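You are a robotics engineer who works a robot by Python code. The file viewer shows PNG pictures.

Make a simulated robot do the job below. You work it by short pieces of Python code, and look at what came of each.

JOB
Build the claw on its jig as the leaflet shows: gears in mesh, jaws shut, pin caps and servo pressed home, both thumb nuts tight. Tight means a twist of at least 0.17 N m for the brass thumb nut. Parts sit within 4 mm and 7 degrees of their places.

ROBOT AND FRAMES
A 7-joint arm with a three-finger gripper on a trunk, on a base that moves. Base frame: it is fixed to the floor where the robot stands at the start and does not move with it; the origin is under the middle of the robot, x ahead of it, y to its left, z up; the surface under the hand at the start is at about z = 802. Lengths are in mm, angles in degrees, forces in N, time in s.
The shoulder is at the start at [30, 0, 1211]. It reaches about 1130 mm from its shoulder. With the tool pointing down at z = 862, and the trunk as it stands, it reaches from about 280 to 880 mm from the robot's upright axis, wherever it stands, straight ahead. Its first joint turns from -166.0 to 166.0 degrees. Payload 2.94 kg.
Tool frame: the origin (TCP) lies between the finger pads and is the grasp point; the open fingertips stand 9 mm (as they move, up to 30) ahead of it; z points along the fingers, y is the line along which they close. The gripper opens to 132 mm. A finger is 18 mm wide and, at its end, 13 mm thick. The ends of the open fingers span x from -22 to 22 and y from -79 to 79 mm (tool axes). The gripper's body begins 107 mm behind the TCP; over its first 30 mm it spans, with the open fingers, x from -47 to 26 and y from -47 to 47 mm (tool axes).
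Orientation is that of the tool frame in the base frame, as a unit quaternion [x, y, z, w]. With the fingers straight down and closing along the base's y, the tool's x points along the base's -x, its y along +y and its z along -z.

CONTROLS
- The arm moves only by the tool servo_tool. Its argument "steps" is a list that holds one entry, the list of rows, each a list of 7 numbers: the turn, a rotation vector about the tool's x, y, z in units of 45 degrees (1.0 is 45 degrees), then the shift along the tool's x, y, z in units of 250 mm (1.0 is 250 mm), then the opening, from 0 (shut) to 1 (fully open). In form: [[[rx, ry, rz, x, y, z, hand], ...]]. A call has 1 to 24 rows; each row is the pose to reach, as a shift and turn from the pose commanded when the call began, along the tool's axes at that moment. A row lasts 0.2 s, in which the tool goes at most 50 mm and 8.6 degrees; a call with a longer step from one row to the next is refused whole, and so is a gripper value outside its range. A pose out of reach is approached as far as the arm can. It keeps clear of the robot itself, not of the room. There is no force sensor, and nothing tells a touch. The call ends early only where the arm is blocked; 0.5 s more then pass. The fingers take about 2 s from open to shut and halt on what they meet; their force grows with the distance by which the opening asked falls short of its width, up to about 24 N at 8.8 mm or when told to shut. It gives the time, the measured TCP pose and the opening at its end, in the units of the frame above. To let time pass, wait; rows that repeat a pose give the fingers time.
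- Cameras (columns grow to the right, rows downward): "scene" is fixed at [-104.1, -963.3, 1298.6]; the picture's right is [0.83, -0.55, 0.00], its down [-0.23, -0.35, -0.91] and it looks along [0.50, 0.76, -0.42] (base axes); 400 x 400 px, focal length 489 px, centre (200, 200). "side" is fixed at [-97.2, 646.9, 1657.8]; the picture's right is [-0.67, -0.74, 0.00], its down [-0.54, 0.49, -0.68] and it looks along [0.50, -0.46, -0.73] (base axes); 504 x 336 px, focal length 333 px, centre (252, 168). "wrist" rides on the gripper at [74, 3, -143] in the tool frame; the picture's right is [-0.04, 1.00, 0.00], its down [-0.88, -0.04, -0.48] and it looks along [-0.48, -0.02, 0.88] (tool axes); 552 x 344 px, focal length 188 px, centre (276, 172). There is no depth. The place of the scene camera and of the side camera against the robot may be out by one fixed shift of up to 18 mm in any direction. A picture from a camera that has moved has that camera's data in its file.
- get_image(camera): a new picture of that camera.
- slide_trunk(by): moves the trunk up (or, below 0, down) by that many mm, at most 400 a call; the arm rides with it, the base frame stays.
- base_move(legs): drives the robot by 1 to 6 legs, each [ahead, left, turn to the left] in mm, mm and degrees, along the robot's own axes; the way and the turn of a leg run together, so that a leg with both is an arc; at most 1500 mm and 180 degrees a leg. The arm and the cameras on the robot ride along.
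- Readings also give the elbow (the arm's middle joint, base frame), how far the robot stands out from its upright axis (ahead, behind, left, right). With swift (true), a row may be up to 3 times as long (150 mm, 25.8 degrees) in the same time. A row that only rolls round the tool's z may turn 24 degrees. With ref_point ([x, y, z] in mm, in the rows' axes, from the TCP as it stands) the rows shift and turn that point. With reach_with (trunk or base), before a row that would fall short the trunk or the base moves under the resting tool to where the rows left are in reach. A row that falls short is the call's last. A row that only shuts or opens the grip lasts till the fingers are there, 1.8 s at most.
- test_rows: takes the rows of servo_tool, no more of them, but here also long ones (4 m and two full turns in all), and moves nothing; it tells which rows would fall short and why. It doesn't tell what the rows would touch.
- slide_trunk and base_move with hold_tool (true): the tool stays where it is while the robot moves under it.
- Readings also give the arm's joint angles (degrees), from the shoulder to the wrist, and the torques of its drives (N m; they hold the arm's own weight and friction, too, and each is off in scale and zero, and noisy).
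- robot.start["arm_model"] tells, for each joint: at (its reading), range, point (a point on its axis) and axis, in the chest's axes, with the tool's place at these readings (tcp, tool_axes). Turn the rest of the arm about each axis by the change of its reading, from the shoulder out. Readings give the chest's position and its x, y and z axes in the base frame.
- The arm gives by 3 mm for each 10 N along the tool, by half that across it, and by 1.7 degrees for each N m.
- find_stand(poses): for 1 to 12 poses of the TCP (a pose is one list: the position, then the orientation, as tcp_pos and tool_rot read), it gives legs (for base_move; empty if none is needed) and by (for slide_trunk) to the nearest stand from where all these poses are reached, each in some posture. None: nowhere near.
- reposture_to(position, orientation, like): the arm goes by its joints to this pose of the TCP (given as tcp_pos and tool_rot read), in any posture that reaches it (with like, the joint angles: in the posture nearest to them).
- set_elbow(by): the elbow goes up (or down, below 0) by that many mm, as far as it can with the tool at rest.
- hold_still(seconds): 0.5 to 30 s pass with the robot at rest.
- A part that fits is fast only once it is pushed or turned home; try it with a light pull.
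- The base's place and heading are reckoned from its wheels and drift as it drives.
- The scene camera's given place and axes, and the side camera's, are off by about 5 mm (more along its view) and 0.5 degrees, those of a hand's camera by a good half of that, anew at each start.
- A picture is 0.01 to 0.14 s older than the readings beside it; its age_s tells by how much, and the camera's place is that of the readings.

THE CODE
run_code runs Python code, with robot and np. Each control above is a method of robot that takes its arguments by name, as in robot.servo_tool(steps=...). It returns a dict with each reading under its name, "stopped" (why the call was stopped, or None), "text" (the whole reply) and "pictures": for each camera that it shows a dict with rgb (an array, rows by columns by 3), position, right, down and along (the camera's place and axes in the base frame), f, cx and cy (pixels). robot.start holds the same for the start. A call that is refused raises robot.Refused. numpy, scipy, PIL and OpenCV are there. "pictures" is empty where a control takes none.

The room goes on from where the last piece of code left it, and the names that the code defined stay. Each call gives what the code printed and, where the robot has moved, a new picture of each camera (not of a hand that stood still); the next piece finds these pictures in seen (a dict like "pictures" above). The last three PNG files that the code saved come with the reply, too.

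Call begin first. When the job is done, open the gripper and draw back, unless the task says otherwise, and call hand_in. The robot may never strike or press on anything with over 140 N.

Request:
begin()

```text
The code runs in /workdir/runs/start0.
time: 0.0
tcp_pos: [484.7, -113.5, 1137.8]
tool_rot: [0.0, 1.0, 0.0, -0.001]
gripper_width: 131.8
joint angles: [14.3, -1.2, 21.8, 107.1, 0.0, 52.1, -14.3]
joint torques: [-0.03, -17.19, -18.41, -10.67, 0.0, 0.19, -0.09]
elbow: [139.5, -26.7, 1627.3]
trunk travel left (down, up): [-275.0, 265.0]
robot x, y, heading: [-1.8, 1.1, 0.2]
stands out: [544.0, 270.0, 274.0, 270.0]
chest position: [4.2, -0.4, 1211.4]
chest axes: [[1.0, 0.0, -0.0034], [0.0, 1.0, -0.0002], [0.0034, 0.0002, 1.0]]
at 0 s; pictures: scene, wrist, side
```

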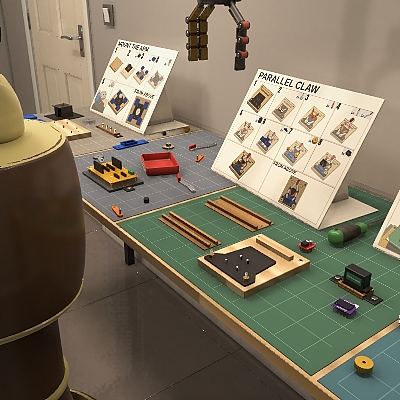

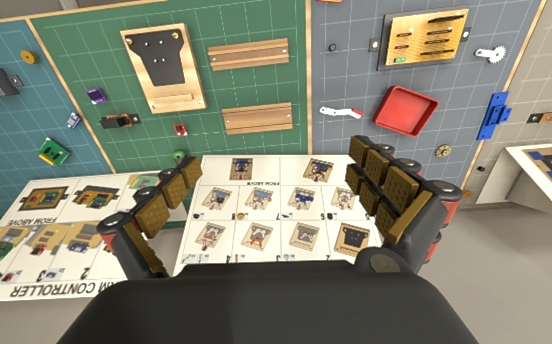

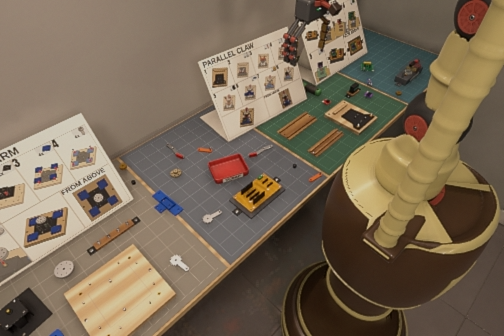

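```python
import numpy as np, cv2
from PIL import Image
from scipy.spatial.transform import Rotation as R
s=robot.start
for k,v in s.items():
    if k not in('pictures','text'): print(k,v)
for k,p in s['pictures'].items():
    print(k,{a:b for a,b in p.items() if a!='rgb'}, p['rgb'].shape)
    im=Image.fromarray(p['rgb']); im=im.resize((im.width*3,im.height*3),Image.LANCZOS); im.save(f'{k}0.png')
```

```text
stopped None
time 0.0
tcp_pos [484.7, -113.5, 1137.8]
tool_rot [0.0, 1.0, 0.0, -0.001]
gripper_width 131.8
joint angles [14.3, -1.2, 21.8, 107.1, 0.0, 52.1, -14.3]
joint torques [-0.03, -17.19, -18.41, -10.67, 0.0, 0.19, -0.09]
elbow [139.5, -26.7, 1627.3]
trunk travel left (down, up) [-275.0, 265.0]
robot x, y, heading [-1.8, 1.1, 0.2]
stands out [544.0, 270.0, 274.0, 270.0]
chest position [4.2, -0.4, 1211.4]
chest axes [[1.0, 0.0, -0.0034], [0.0, 1.0, -0.0002], [0.0034, 0.0002, 1.0]]
arm_model {'at': [14.29, -1.2, 21.82, 107.13, 0.04, 52.11, -14.32], 'range': [[-164.0, 164.0], [-84.0, 118.0], [-26.0, 95.0], [2.0, 147.0], [-164.0, 164.0], [-115.0, 115.0], [-172.0, 172.0]], 'point': [[26.5, -0.2, -176.8], [25.9, -0.3, 1.2], [20.6, 0.9, 224.7], [133.9, -28.2, 419.7], [260.0, -60.3, 372.1], [475.6, -115.1, 201.0], [476.0, -115.0, 131.0]], 'axis': [[0.0034, 0.0002, -1.0], [0.2469, 0.969, 0.001], [0.2469, 0.969, 0.001], [0.2469, 0.969, 0.001], [0.7682, -0.1951, -0.6097], [0.2473, 0.9689, 0.0016], [0.0058, 0.0002, -1.0]], 'slides': [False, False, False, False, False, False, False], 'tcp': [477.2, -115.0, -67.0], 'tool_axes': [[-1.0, 0.0, -0.0058], [0.0, 1.0, 0.0002], [0.0058, 0.0002, -1.0]]}
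scene {'position': array([-104.1, -963.3, 1298.6]), 'right': array([ 0.8324, -0.5541,  0.    ]), 'down': array([-0.2333, -0.3505, -0.907 ]), 'along': array([ 0.5026,  0.755 , -0.4211]), 'f': 488.6, 'cx': 200.0, 'cy': 200.0, 'age_s': 0.104} (400, 400, 3)
wrist {'position': array([ 411.1, -110.9, 1281.7]), 'right': array([ 0.0434,  0.9991, -0.001 ]), 'down': array([ 0.8797, -0.0377,  0.474 ]), 'along': array([ 0.4735, -0.0214, -0.8806]), 'f': 188.3, 'cx': 276.0, 'cy': 172.0, 'age_s': 0.039} (344, 552, 3)
side {'position': array([ -97.2,  646.9, 1657.8]), 'right': array([-0.6732, -0.7395,  0.    ]), 'down': array([-0.543 ,  0.4943, -0.6789]), 'along': array([ 0.502 , -0.457 , -0.7342]), 'f': 333.2, 'cx': 252.0, 'cy': 168.0, 'age_s': 0.065} (336, 504, 3)
at 0 s; pictures: scene0.png, wrist0.png, side0.png
```

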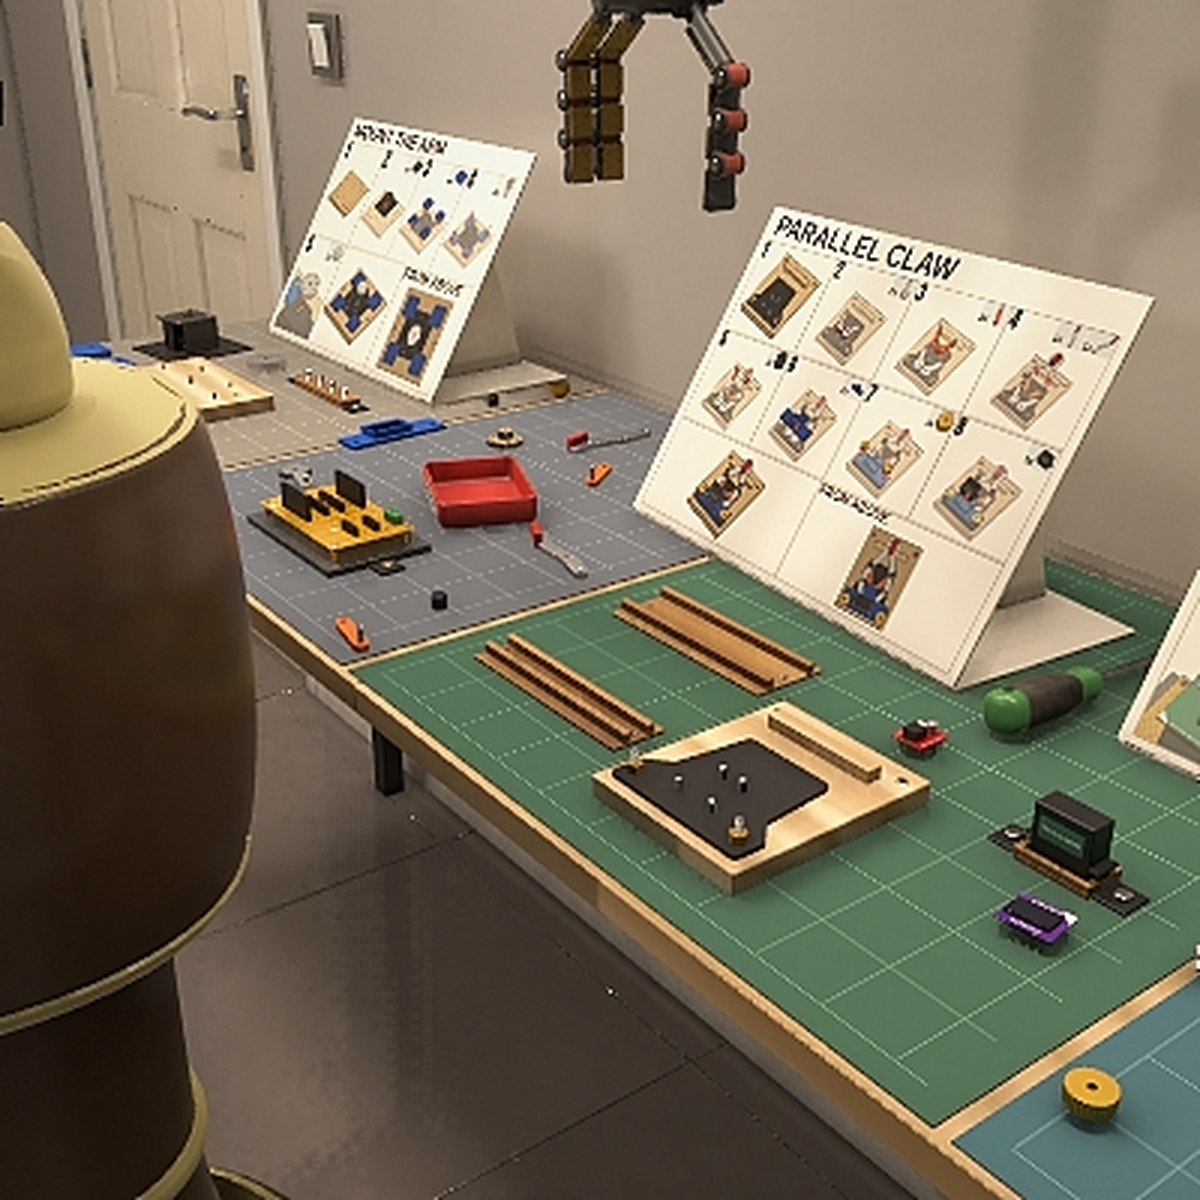

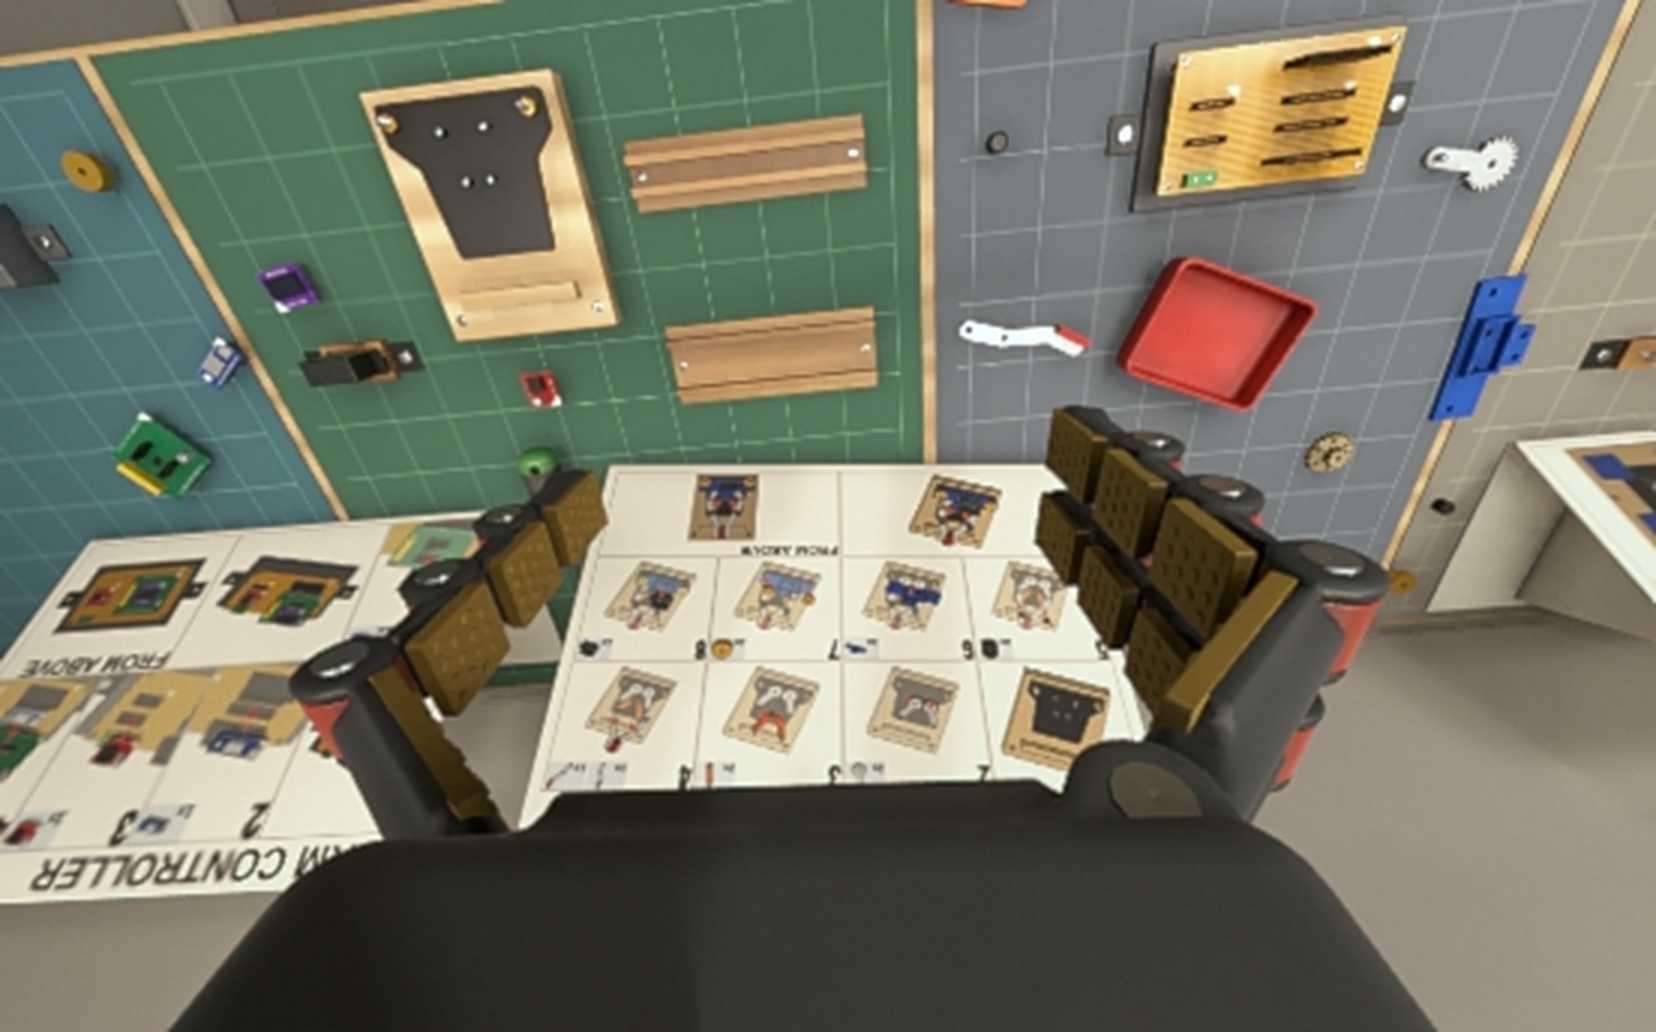

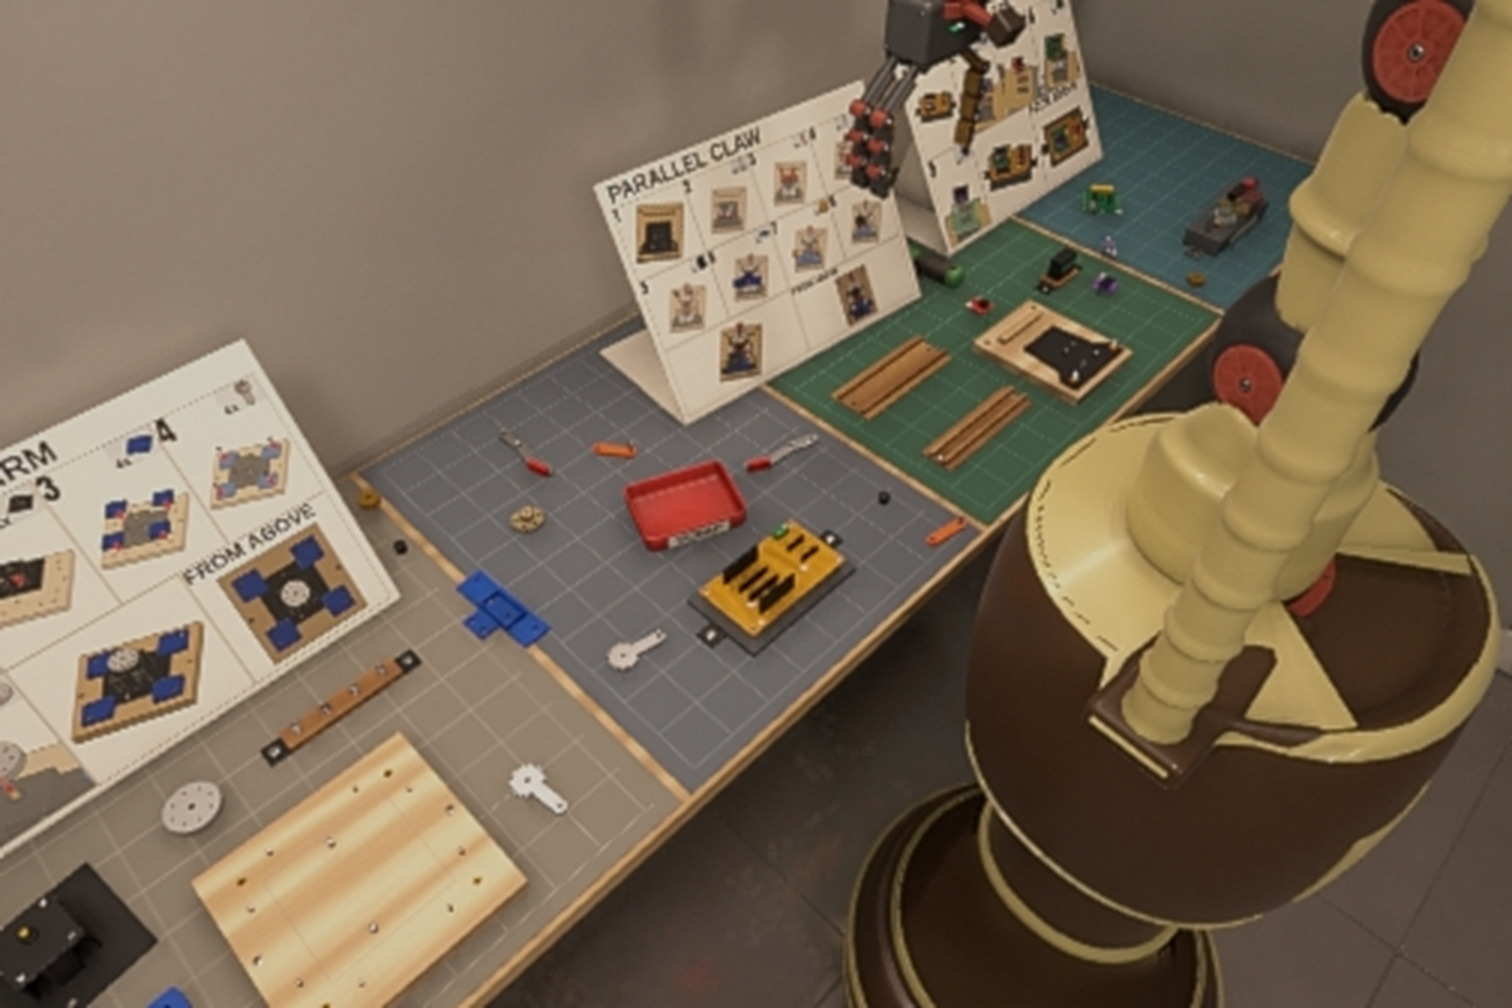

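```python
import time, pickle, os
def ray(p,u,v):
    d=np.array(p['along'])+np.array(p['right'])*(u-p['cx'])/p['f']+np.array(p['down'])*(v-p['cy'])/p['f']
    return np.array(p['position'],float), d/np.linalg.norm(d)
def onz(p,u,v,z=802.):
    o,d=ray(p,u,v); t=(z-o[2])/d[2]; return o+t*d
def proj(p,X):
    X=np.asarray(X,float)-np.array(p['position']); 
    z=X@np.array(p['along'])
    return np.stack([p['cx']+p['f']*(X@np.array(p['right']))/z, p['cy']+p['f']*(X@np.array(p['down']))/z],-1)
def tri(obs):
    A=np.zeros((3,3));b=np.zeros(3)
    for p,u,v in obs:
        o,d=ray(p,u,v);M=np.eye(3)-np.outer(d,d);A+=M;b+=M@o
    X=np.linalg.solve(A,b)
    return X,[np.round(proj(p,X)-[u,v],1) for p,u,v in obs]
P0=s['pictures']
np.set_printoptions(precision=2,suppress=True,linewidth=150)
w=P0['wrist'];sc=P0['scene'];sd=P0['side']
print('leaf bl',tri([(sc,634/3,509/3),(sd,686/3,424/3)]))
print('leaf br',tri([(sc,955/3,688/3),(sd,920/3,296/3),(w,610/3,465/3)]))
print('leaf tl',tri([(sc,777/3,207/3),(sd,594/3,183/3)]))
print('leaf tr',tri([(sc,1155/3,298/3),(sd,862/3,82/3)]))
for n,(u,v) in dict(jig1=(362,95),jig2=(552,70),jig3=(620,322),jig4=(458,340),cap=(997,142),nut=(88,170),jaw=(1020,335),gear=(1485,163),bridge=(1485,345),servo=(350,365),nut2=(1402,582),cap2=(1442,507),brassgear=(1328,452)).items():
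    print(n,onz(w,u/3,v/3,805))
for n,(u,v) in dict(jaw2=(525,455),link1=(615,450),link2=(945,532),gear2=(537,788),gear1=(635,650),nut2=(369,498),cap2=(401,547),cap=(884,497),bridge=(503,608),nut=(1196,279)).items():
    print(n,onz(sd,u/3,v/3,805))
```

```text
leaf bl (array([641.21,  90.08, 800.05]), [array([ 1.7, -1.9]), array([0.7, 1.7])])
leaf br (array([ 619.54, -328.95,  799.98]), [array([-1.9, -1. ]), array([0.8, 2.2]), array([-1.7,  3.9])])
leaf tl (array([ 792.09,   84.82, 1065.64]), [array([ 1.3, -2.2]), array([0.4, 2. ])])
leaf tr (array([ 775.19, -337.46, 1063.19]), [array([ 0.7, -1. ]), array([0. , 0.6])])
jig1 [ 326.85 -426.95  805.  ]
jig2 [ 319.04 -293.23  805.  ]
jig3 [ 482.13 -282.9   805.  ]
jig4 [ 490.42 -418.94  805.  ]
cap [372.82   9.78 805.  ]
nut [ 361.31 -643.63  805.  ]
jaw [506.36  41.53 805.  ]
gear [400.68 360.21 805.  ]
bridge [530.91 424.74 805.  ]
servo [ 506.6  -516.68  805.  ]
nut2 [769.03 459.93 805.  ]
cap2 [682.71 460.1  805.  ]
brassgear [621.24 331.14 805.  ]
jaw2 [735.24 269.32 805.  ]
link1 [668.51 183.05 805.  ]
link2 [309.83 -13.15 805.  ]
gear2 [358.34 504.74 805.  ]
gear1 [418.74 344.72 805.  ]
nut2 [797.38 444.05 805.  ]
cap2 [704.57 453.52 805.  ]
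cap [393.36  -2.14 805.  ]
bridge [555.4  415.48 805.  ]
nut [ 383.77 -664.12  805.  ]
at 0 s; pictures: none, as the robot has not moved
```

```python
class S: pass
st=S()
st.p=np.array(s['tcp_pos'],float); st.R=R.from_quat(s['tool_rot']); st.g=1.0; st.last=s
RD=R.from_quat([0,1,0,0])
def ori(yaw=0,pitch=0,roll=0):
    # yaw about base z; pitch>0: fingers swing to -x_tool side (forward at yaw 0); roll about the (yawed) base x
    return R.from_euler('z',yaw,degrees=True)*R.from_euler('x',roll,degrees=True)*R.from_euler('y',-pitch,degrees=True)*RD
def mp(): return np.array(st.last['tcp_pos'],float)
def mR(): return R.from_quat(st.last['tool_rot'])
def sync():
    st.p=mp(); st.R=mR()
def rep(r=None):
    r=r or st.last
    e=(mR()*st.R.inv()).as_rotvec(degrees=True)
    print('t',r['time'],'tcp',r['tcp_pos'],'err',np.round(mp()-st.p,1),'rot err',np.round(e,1),'w',r['gripper_width'],'stopped',r['stopped'])
def mkrows(poses):
    rows=[]
    for p,Rr,g in poses:
        rv=(st.R.inv()*Rr).as_rotvec(degrees=True)/45
        sh=st.R.inv().apply(np.asarray(p,float)-st.p)/250
        rows.append([float(x) for x in (*rv,*sh,g)])
    return rows
def send(poses,**kw):
    r=robot.servo_tool(steps=[mkrows(poses)],**kw)
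    st.last=r; st.p=np.array(poses[-1][0],float); st.R=poses[-1][1]; st.g=poses[-1][2]
    if r['stopped']:
        print('STOPPED',r['stopped']); print(r['text']); sync()
    return r
def go(p=None,Rt=None,g=None,v=40,w=7.5,hold=0,quiet=False):
    p=st.p.copy() if p is None else np.array(p,float); Rt=st.R if Rt is None else Rt; g=st.g if g is None else g
    p0,R0=st.p.copy(),st.R
    rv=(R0.inv()*Rt).as_rotvec(degrees=True)
    n=int(max(1,np.ceil(np.linalg.norm(p-p0)/v),np.ceil(np.linalg.norm(rv)/w)))
    poses=[(p0+(p-p0)*i/n,R0*R.from_rotvec(rv*i/n,degrees=True),g) for i in range(1,n+1)]+[(p,Rt,g)]*hold
    m=int(np.ceil(len(poses)/24)); k=int(np.ceil(len(poses)/m))
    for i in range(0,len(poses),k):
        ch=poses[i:i+k]
        r=send(ch)
        if r['stopped']: break
    if not quiet: rep()
    return r
def img(c='wrist'):
    r=robot.get_image(camera=c); p=r['pictures'][c]; p['tcp']=np.array(r.get('tcp_pos',st.last['tcp_pos'])); p['rot']=r.get('tool_rot',st.last['tool_rot']); return p
def save(p,name,box=None,k=3,rot=False):
    im=Image.fromarray(p['rgb'] if isinstance(p,dict) else p)
    if box: im=im.crop(box)
    im=im.resize((int(im.width*k),int(im.height*k)),Image.LANCZOS)
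    if rot: im=im.rotate(180)
    im.save(name)
def rect(p,O,ex,ey,W,H,k):
    jj,ii=np.meshgrid(np.arange(int(W*k)),np.arange(int(H*k)))
    X=np.asarray(O)+np.asarray(ex)*((jj[...,None])/k)+np.asarray(ey)*((ii[...,None])/k)
    uv=proj(p,X).astype(np.float32)-0.5
    return cv2.remap(p['rgb'],uv[...,0],uv[...,1],cv2.INTER_CUBIC)
Ltl=np.array([792,85,1065.]);Ltr=np.array([772,-335,1064.]);Lbl=np.array([641,90,800.])
Lx=(Ltr-Ltl)/np.linalg.norm(Ltr-Ltl);Ly=Lbl-Ltl;Ly-=Lx*(Ly@Lx);Ly/=np.linalg.norm(Ly);Ln=np.cross(Ly,Lx)
print(Lx,Ly,Ln)
CAM=np.array([74,3,-143.])
Rt=ori(-2.7,31)
print(Rt.apply([-0.48,-0.02,0.88]))
camp=Ltl+Lx*210+Ly*215+Ln*225
tp=camp-Rt.apply(CAM); print(camp,tp,(tp-Ltl)@Ln)
go(tp,Rt)
p=img(); L1=p
save(p,'a.png',rot=True)
```

```text
[-0.05 -1.   -0.  ] [-0.49  0.03 -0.87] [-0.87  0.04  0.5 ]
[ 0.86 -0.06 -0.51]
[ 480.41 -110.22  989.15] [ 617.2  -119.67  904.69] 64.08347865178824
t 2.7 tcp [617.4, -119.4, 908.7] err [0.2 0.3 4. ] rot err [ 0.1 -0.2  0.1] w 131.8 stopped None
at 3 s; pictures: scene, wrist, side, a.png
```

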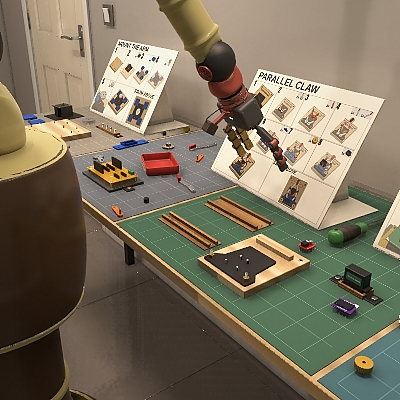

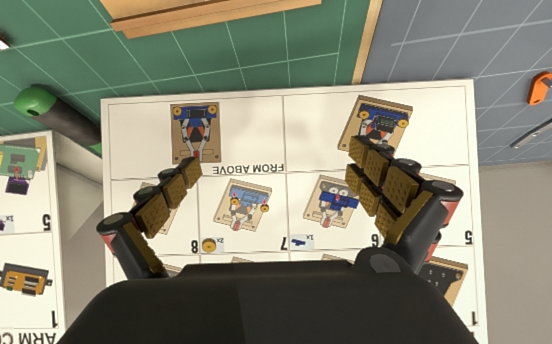

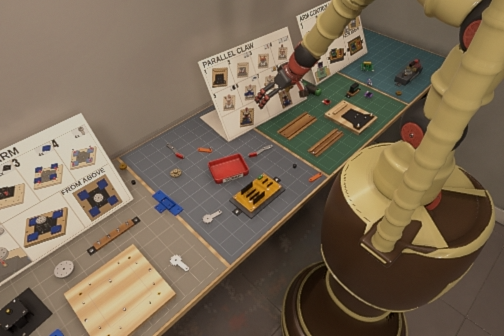

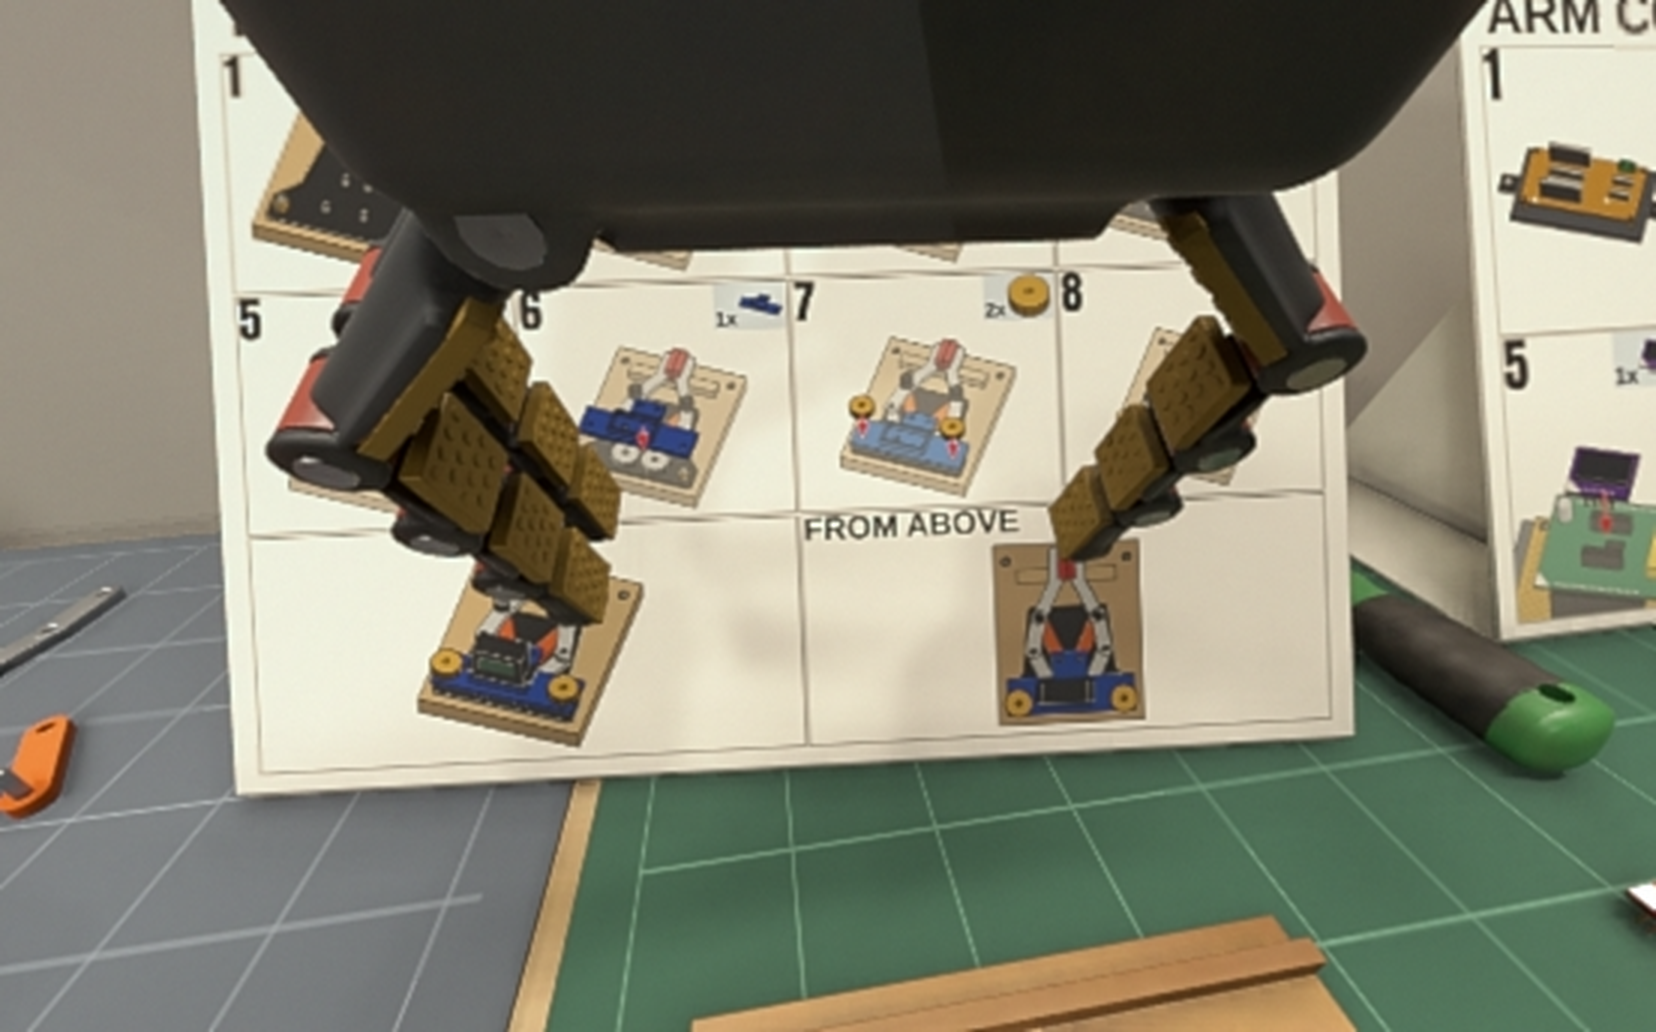

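```python
print(st.last['text'])
print(L1['position'],L1['along'])
print('bl',tri([(L1,472.7,79),(sc,634/3,509/3),(sd,686/3,424/3)]),onz(L1,472.7,79,803))
print('br',tri([(L1,100.7,99),(w,610/3,465/3)]),onz(L1,100.7,99,803),onz(w,610/3,465/3,803))
# a panel crossing seen in both wrist pictures
print(tri([(L1,552-799/3,344-513/3),(w,841/3,556/3)]), tri([(L1,552-789/3,344-273/3),(w,843/3,661/3)]))
for X in [tri([(L1,552-799/3,344-513/3),(w,841/3,556/3)])[0], tri([(L1,552-789/3,344-273/3),(w,843/3,661/3)])[0]]:
    print((X-Ltl)@Lx,(X-Ltl)@Ly,(X-Ltl)@Ln)
Rt=ori(-2.7,65)
for a,b in [(105,70),(315,70),(105,160),(315,160),(315,245)]:
    c=Ltl+Lx*a+Ly*b
    tp=c-Rt.apply([74,3,0])-Rt.apply([0,0,45]); print(tp,(tp-Ltl)@Ln, tp+Rt.apply(CAM))
    print(robot.test_rows(steps=[mkrows([(tp,Rt,1.0)])])['text'])
```

```text
time: 2.7
tcp_pos: [617.4, -119.4, 908.7]
tool_rot: [0.022, 0.963, -0.005, 0.269]
gripper_width: 131.8
joint angles: [14.5, -7.1, 74.7, 78.5, 62.9, 7.0, -72.8]
joint torques: [-0.32, -19.62, -22.77, -9.65, 0.01, -0.06, 0.07]
elbow: [217.9, -51.5, 1459.6]
joints allow a turn about the tool's z of: [340.0, -130.0]
trunk travel left (down, up): [-275.0, 265.0]
robot x, y, heading: [-1.8, 1.1, 0.2]
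stands out: [644.0, 270.0, 274.0, 270.0]
chest position: [4.5, 0.3, 1189.6]
chest axes: [[1.0, 0.0, -0.0037], [0.0, 1.0, -0.0001], [0.0037, 0.0001, 1.0]]
[ 481.2 -111.1  993.2] [ 0.86 -0.06 -0.51]
bl (array([634.24,  94.23, 803.4 ]), [array([-11.6,   6.8]), array([-1.2, -2.9]), array([1. , 2.5])]) [626.79 101.29 803.  ]
br (array([ 606.32, -318.08,  807.1 ]), [array([-1.1, -0.9]), array([0.2, 0.4])]) [ 610.38 -322.48  803.  ] [ 606.8 -320.2  803. ]
(array([ 659.47, -111.98,  889.76]), [array([ 0.5, -0. ]), array([-0.2, -0. ])]) (array([ 703.16, -113.59,  965.23]), [array([ 0.7, -0. ]), array([-0.3, -0. ])])
203.47518226659312 212.74129422482025 20.321635699319714
202.8304516299606 125.53004171434971 19.71087620485961
[ 742.74  -20.64 1090.02] 50.89778654411637 [ 582.19  -10.06 1083.39]
would fall short: row 1 (row 1: joint 3, 5 at its end (1 is at the shoulder); short by 48.0 mm and 7.0 degrees; another posture of the arm reaches the last pose; with reach_with the robot looks for a place from which the rows are in reach)
[ 732.75 -230.4  1089.52] 50.89778654411643 [ 572.2  -219.82 1082.89]
every row is in reach
[ 698.23  -18.33 1011.84] 50.897786544116556 [ 537.67   -7.76 1005.2 ]
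would fall short: row 1 (row 1: joint 3, 5 at its end (1 is at the shoulder); short by 53.0 mm and 11.0 degrees; another posture of the arm reaches the last pose; with reach_with the robot looks for a place from which the rows are in reach)
[ 688.24 -228.09 1011.34] 50.89778654411643 [ 527.69 -217.52 1004.7 ]
every row is in reach
[ 646.2  -225.91  937.49] 50.89778654411634 [ 485.64 -215.34  930.86]
every row is in reach
at 3 s; pictures: scene, wrist, side
```

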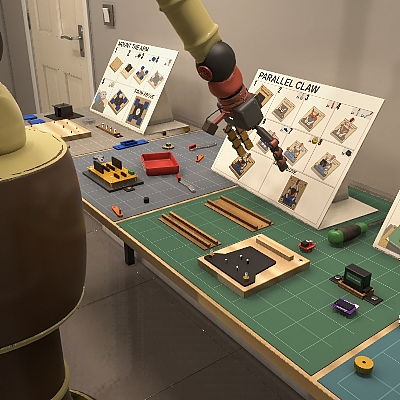

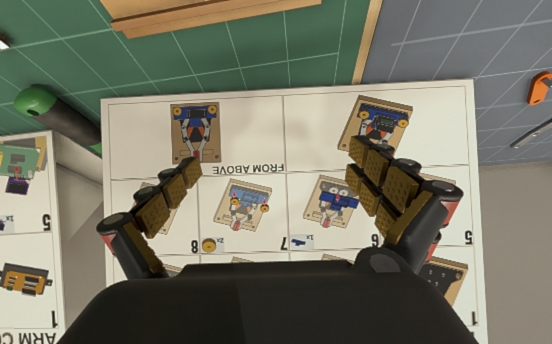

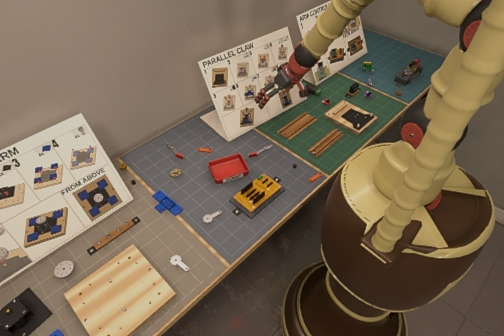

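```python
Lbl=np.array([627,101,803.]);Lbr=np.array([608.5,-321,803.])
Lx=(Lbr-Lbl)/np.linalg.norm(Lbr-Lbl)
Ly=np.array([659.47,-111.98,889.76])-np.array([703.16,-113.59,965.23]);Ly-=Lx*(Ly@Lx);Ly/=np.linalg.norm(Ly);Ln=np.cross(Ly,Lx)
Ltl=Lbl-Ly*305
print(Ltl,Lx,Ly,Ln,(np.array([703.16,-113.59,965.23])-Ltl)@Ln)
def J(): return st.last['joint angles']
go([560,-110,1010],ori(-11.6,15)); print(J())
go([640,-126,1030],ori(-11.6,65)); print(J())
```

```text
[ 779.74   94.3  1066.92] [-0.04 -1.    0.  ] [-0.5   0.02 -0.87] [-0.86  0.04  0.5 ] 7.348147948402101
t 4.2 tcp [558.7, -112.2, 1012.4] err [-1.3 -2.2  2.4] rot err [-0.2 -0.2 -0.1] w 131.8 stopped None
[12.1, 10.2, 24.0, 111.5, 0.1, 18.9, -0.4]
t 6.4 tcp [640.2, -127.0, 1032.5] err [ 0.2 -1.   2.5] rot err [-0.  -0.2  0. ] w 131.8 stopped None
[12.0, 7.5, 40.0, 116.5, -0.3, -49.3, 0.2]
at 6 s; pictures: scene, wrist, side
```

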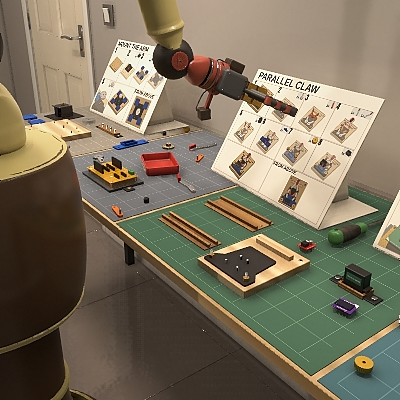

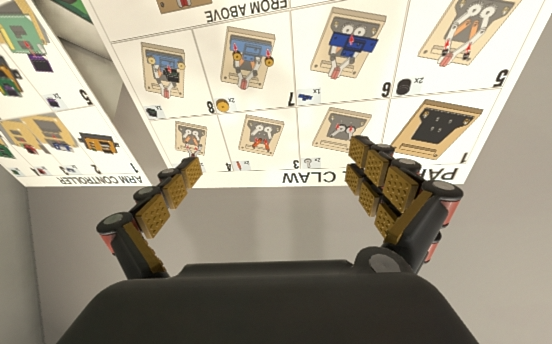

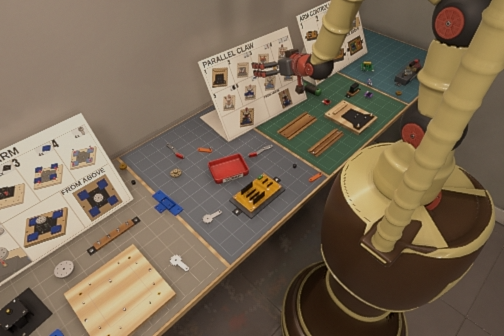

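```python
Ltl=Ltl+7*Ln
def look_leaf(a,b,pitch=70,clear=35):
    Rt=ori(-2.5,pitch)
    c=Ltl+Lx*a+Ly*b
    tp=c-Rt.apply([74,3,0]); z=Rt.apply([0,0,1.])
    tp=tp+z*((clear-(tp-Ltl)@Ln)/(z@Ln))
    t=robot.test_rows(steps=[mkrows([(tp,Rt,1.0)])])['text']
    if 'every row' not in t: print(t); return None
    go(tp,Rt); print(J())
    return img()
LP={}
for a in (60,160,260,360):
    LP[(a,80)]=look_leaf(a,80)
ims=[rect(LP[(a,80)],Ltl+Lx*(a-60)+Ly*25,Lx,Ly,120,110,6) for a in (60,160,260,360)]
Image.fromarray(np.hstack(ims[:2])).save('a.png');Image.fromarray(np.hstack(ims[2:])).save('b.png')
```

```text
t 7.9 tcp [737.1, 33.4, 1080.6] err [2.  0.2 2.2] rot err [ 0.1  0.3 -0.5] w 131.8 stopped None
[-5.5, 11.3, 36.2, 107.0, 11.1, -44.9, -4.8]
t 9.6 tcp [729.7, -69.4, 1082.5] err [-1.  -2.7  4.1] rot err [ 0.   0.2 -0.1] w 131.8 stopped None
[7.4, 10.4, 37.0, 107.3, -6.5, -44.8, 3.0]
t 11.1 tcp [725.2, -168.5, 1081.4] err [-1.2 -1.9  3. ] rot err [0.2 0.2 0.1] w 131.8 stopped None
[19.7, 12.6, 35.8, 104.8, -23.2, -44.9, 11.0]
t 12.3 tcp [722.1, -268.1, 1082.1] err [ 0.1 -1.6  3.7] rot err [0.1 0.2 0.2] w 131.8 stopped None
[30.6, 17.3, 33.0, 100.1, -38.8, -45.1, 19.3]
at 12 s; pictures: scene, wrist, side, a.png, b.png
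```

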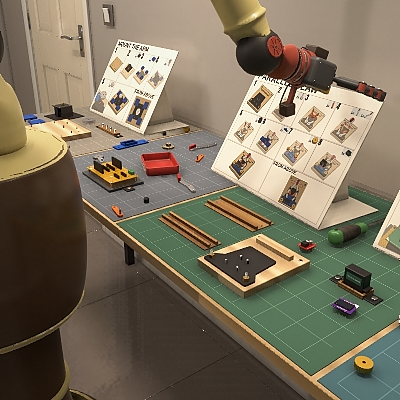

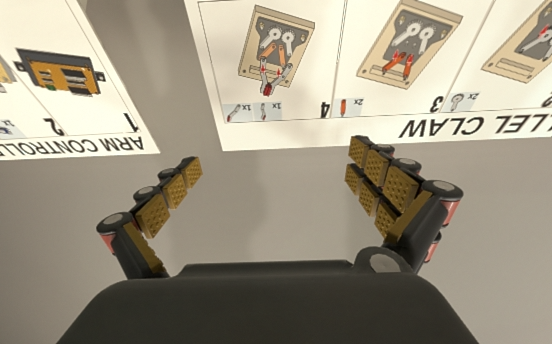

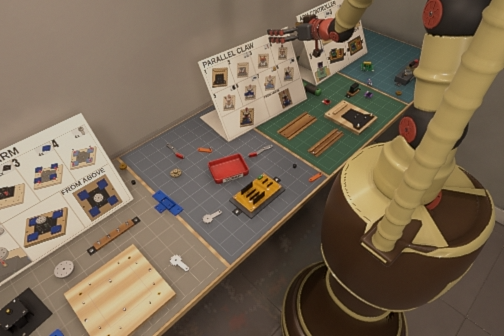

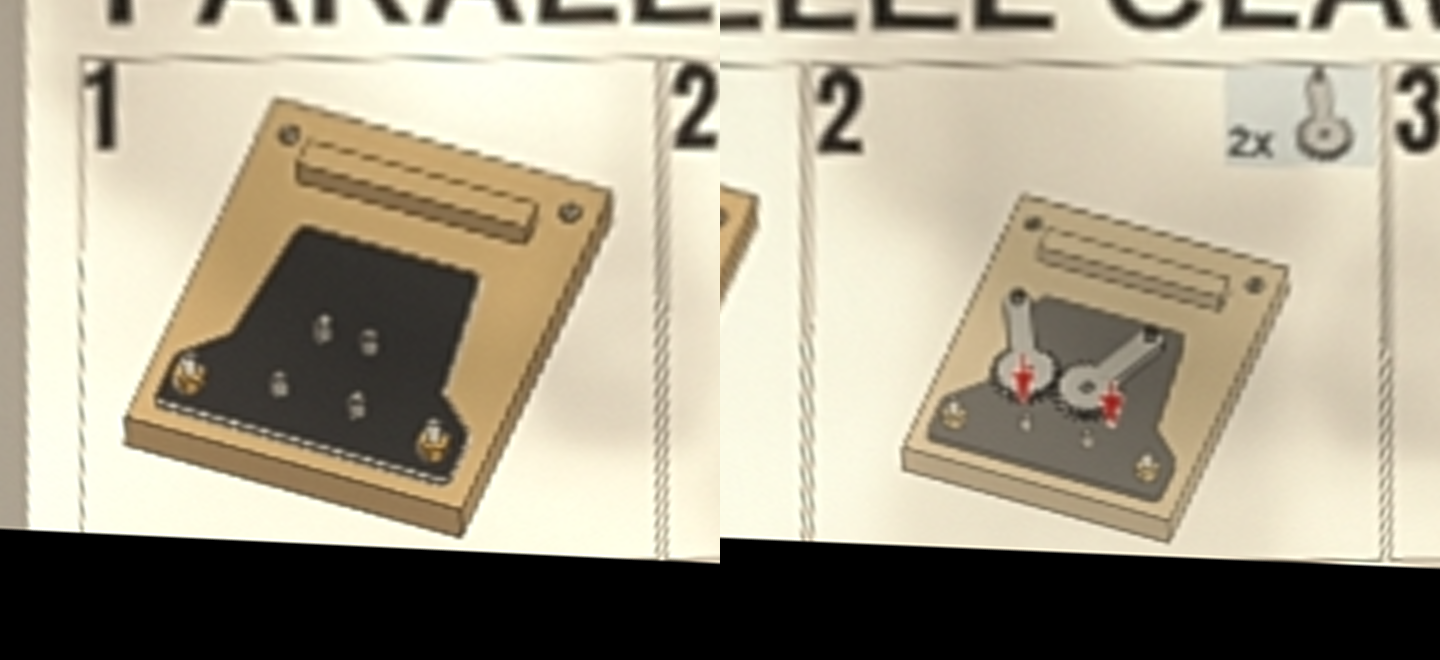

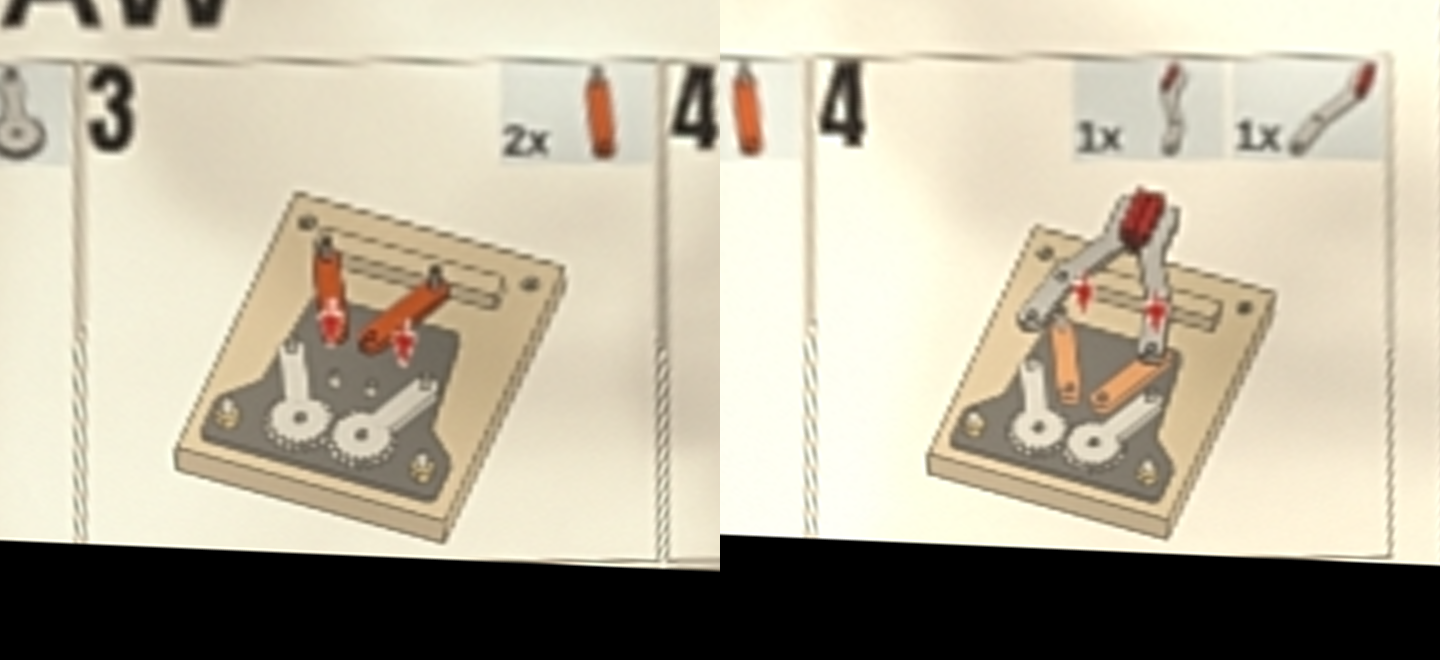

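```python
for a in (360,260,160,60):
    LP[(a,175)]=look_leaf(a,175,70,32)
ims=[rect(LP[(a,175)],Ltl+Lx*(a-60)+Ly*110,Lx,Ly,120,110,6) for a in (60,160,260,360)]
Image.fromarray(np.hstack(ims[:2])).save('a.png');Image.fromarray(np.hstack(ims[2:])).save('b.png')
```

```text
t 13.5 tcp [677.8, -265.7, 1000.1] err [ 0.5 -1.1  4.9] rot err [-0.1 -0.1 -0.1] w 131.8 stopped None
[33.0, 21.3, 39.7, 100.7, -35.7, -55.0, 11.0]
t 14.7 tcp [682.0, -166.3, 999.5] err [ 0.3 -1.7  4.3] rot err [-0.2 -0.1 -0.3] w 131.8 stopped None
[21.3, 17.8, 43.1, 105.2, -21.0, -57.1, 5.1]
t 15.8 tcp [685.2, -65.4, 999.1] err [-0.8 -0.7  3.9] rot err [-0.2 -0.1 -0.2] w 131.8 stopped None
[7.6, 15.4, 45.0, 107.3, -5.3, -58.1, 1.0]
t 17.6 tcp [690.7, 34.3, 997.4] err [ 0.3 -0.9  2.2] rot err [-0.2 -0.1 -0. ] w 131.8 stopped None
[-6.4, 15.6, 45.3, 106.5, 10.0, -57.8, -2.4]
at 18 s; pictures: scene, wrist, side, a.png, b.png
```

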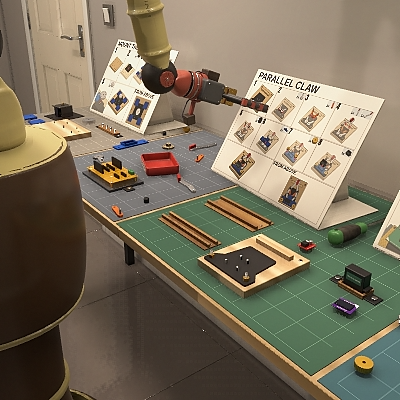

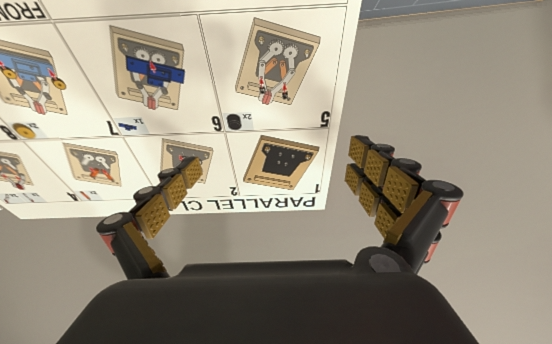

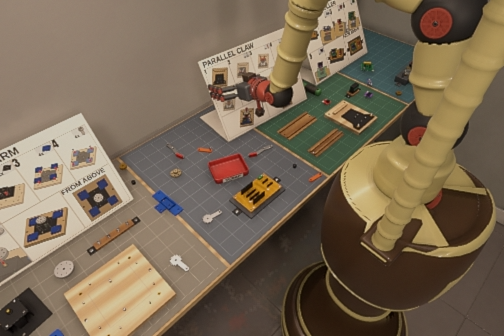

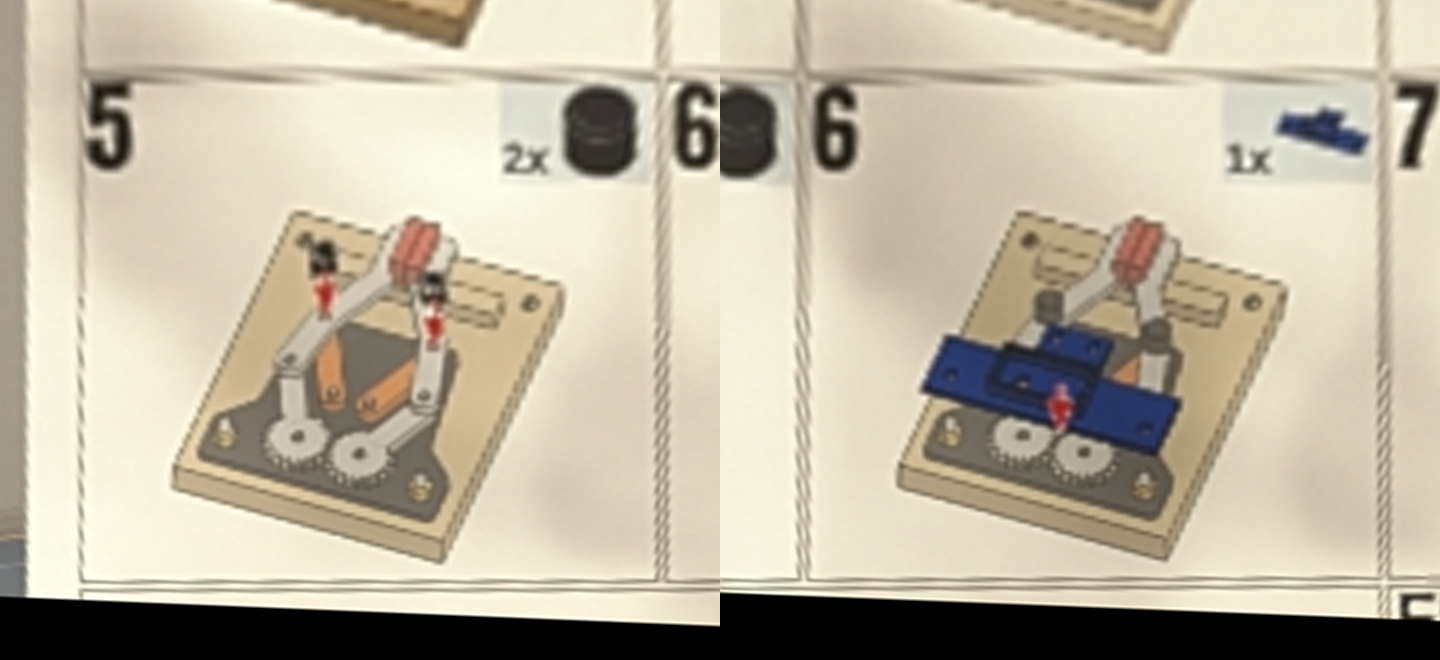

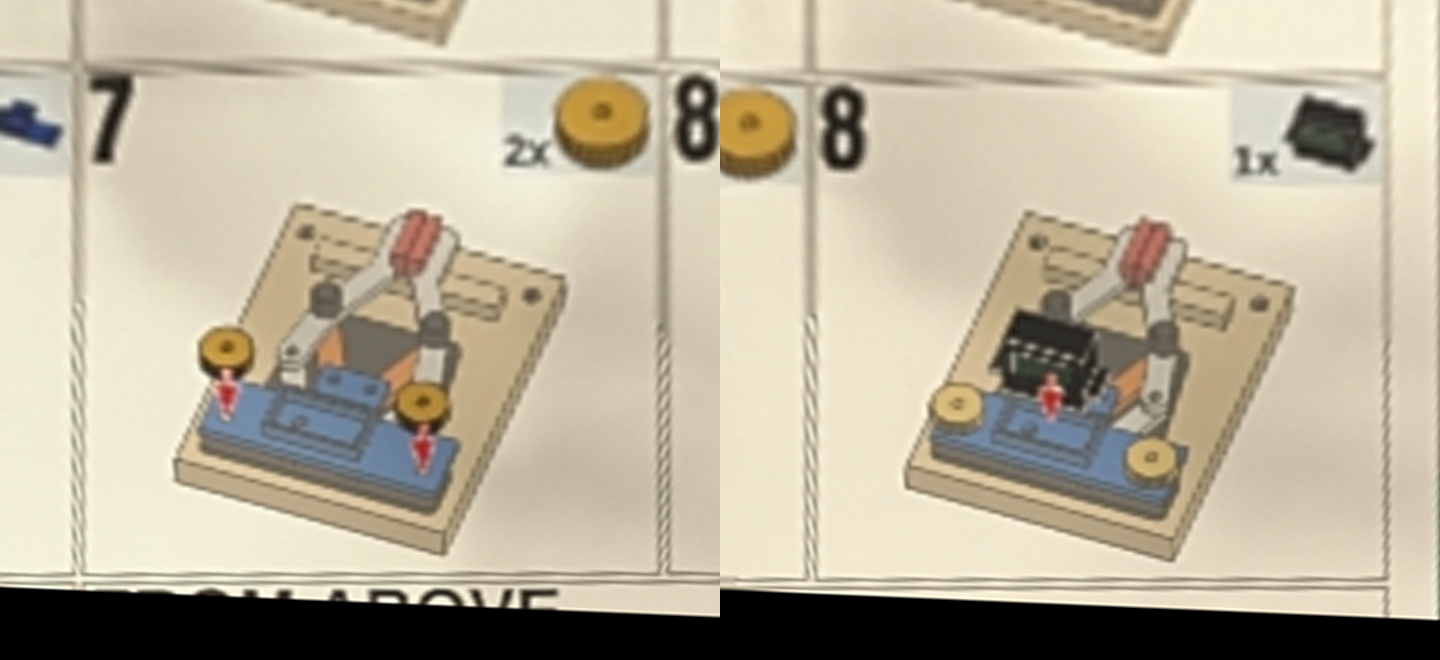

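```python
for a in (110,310):
    LP[(a,250)]=look_leaf(a,250,70,28)
for a,n in ((110,'a'),(310,'b')):
    Image.fromarray(rect(LP[(a,250)],Ltl+Lx*(a-60)+Ly*200,Lx,Ly,120,100,10)).save(n+'.png')
```

```text
t 18.7 tcp [653.8, -13.2, 931.8] err [-0.7  0.1  2.9] rot err [-0.1 -0.2  0. ] w 131.8 stopped None
[0.6, 20.6, 51.3, 105.1, 1.9, -67.5, -0.2]
t 21.0 tcp [644.8, -214.3, 933.1] err [-0.9 -1.2  4.2] rot err [-0.1  0.   0. ] w 131.8 stopped None
[29.4, 24.5, 48.7, 99.6, -28.2, -63.9, 3.5]
at 21 s; pictures: scene, wrist, side, a.png, b.png
```

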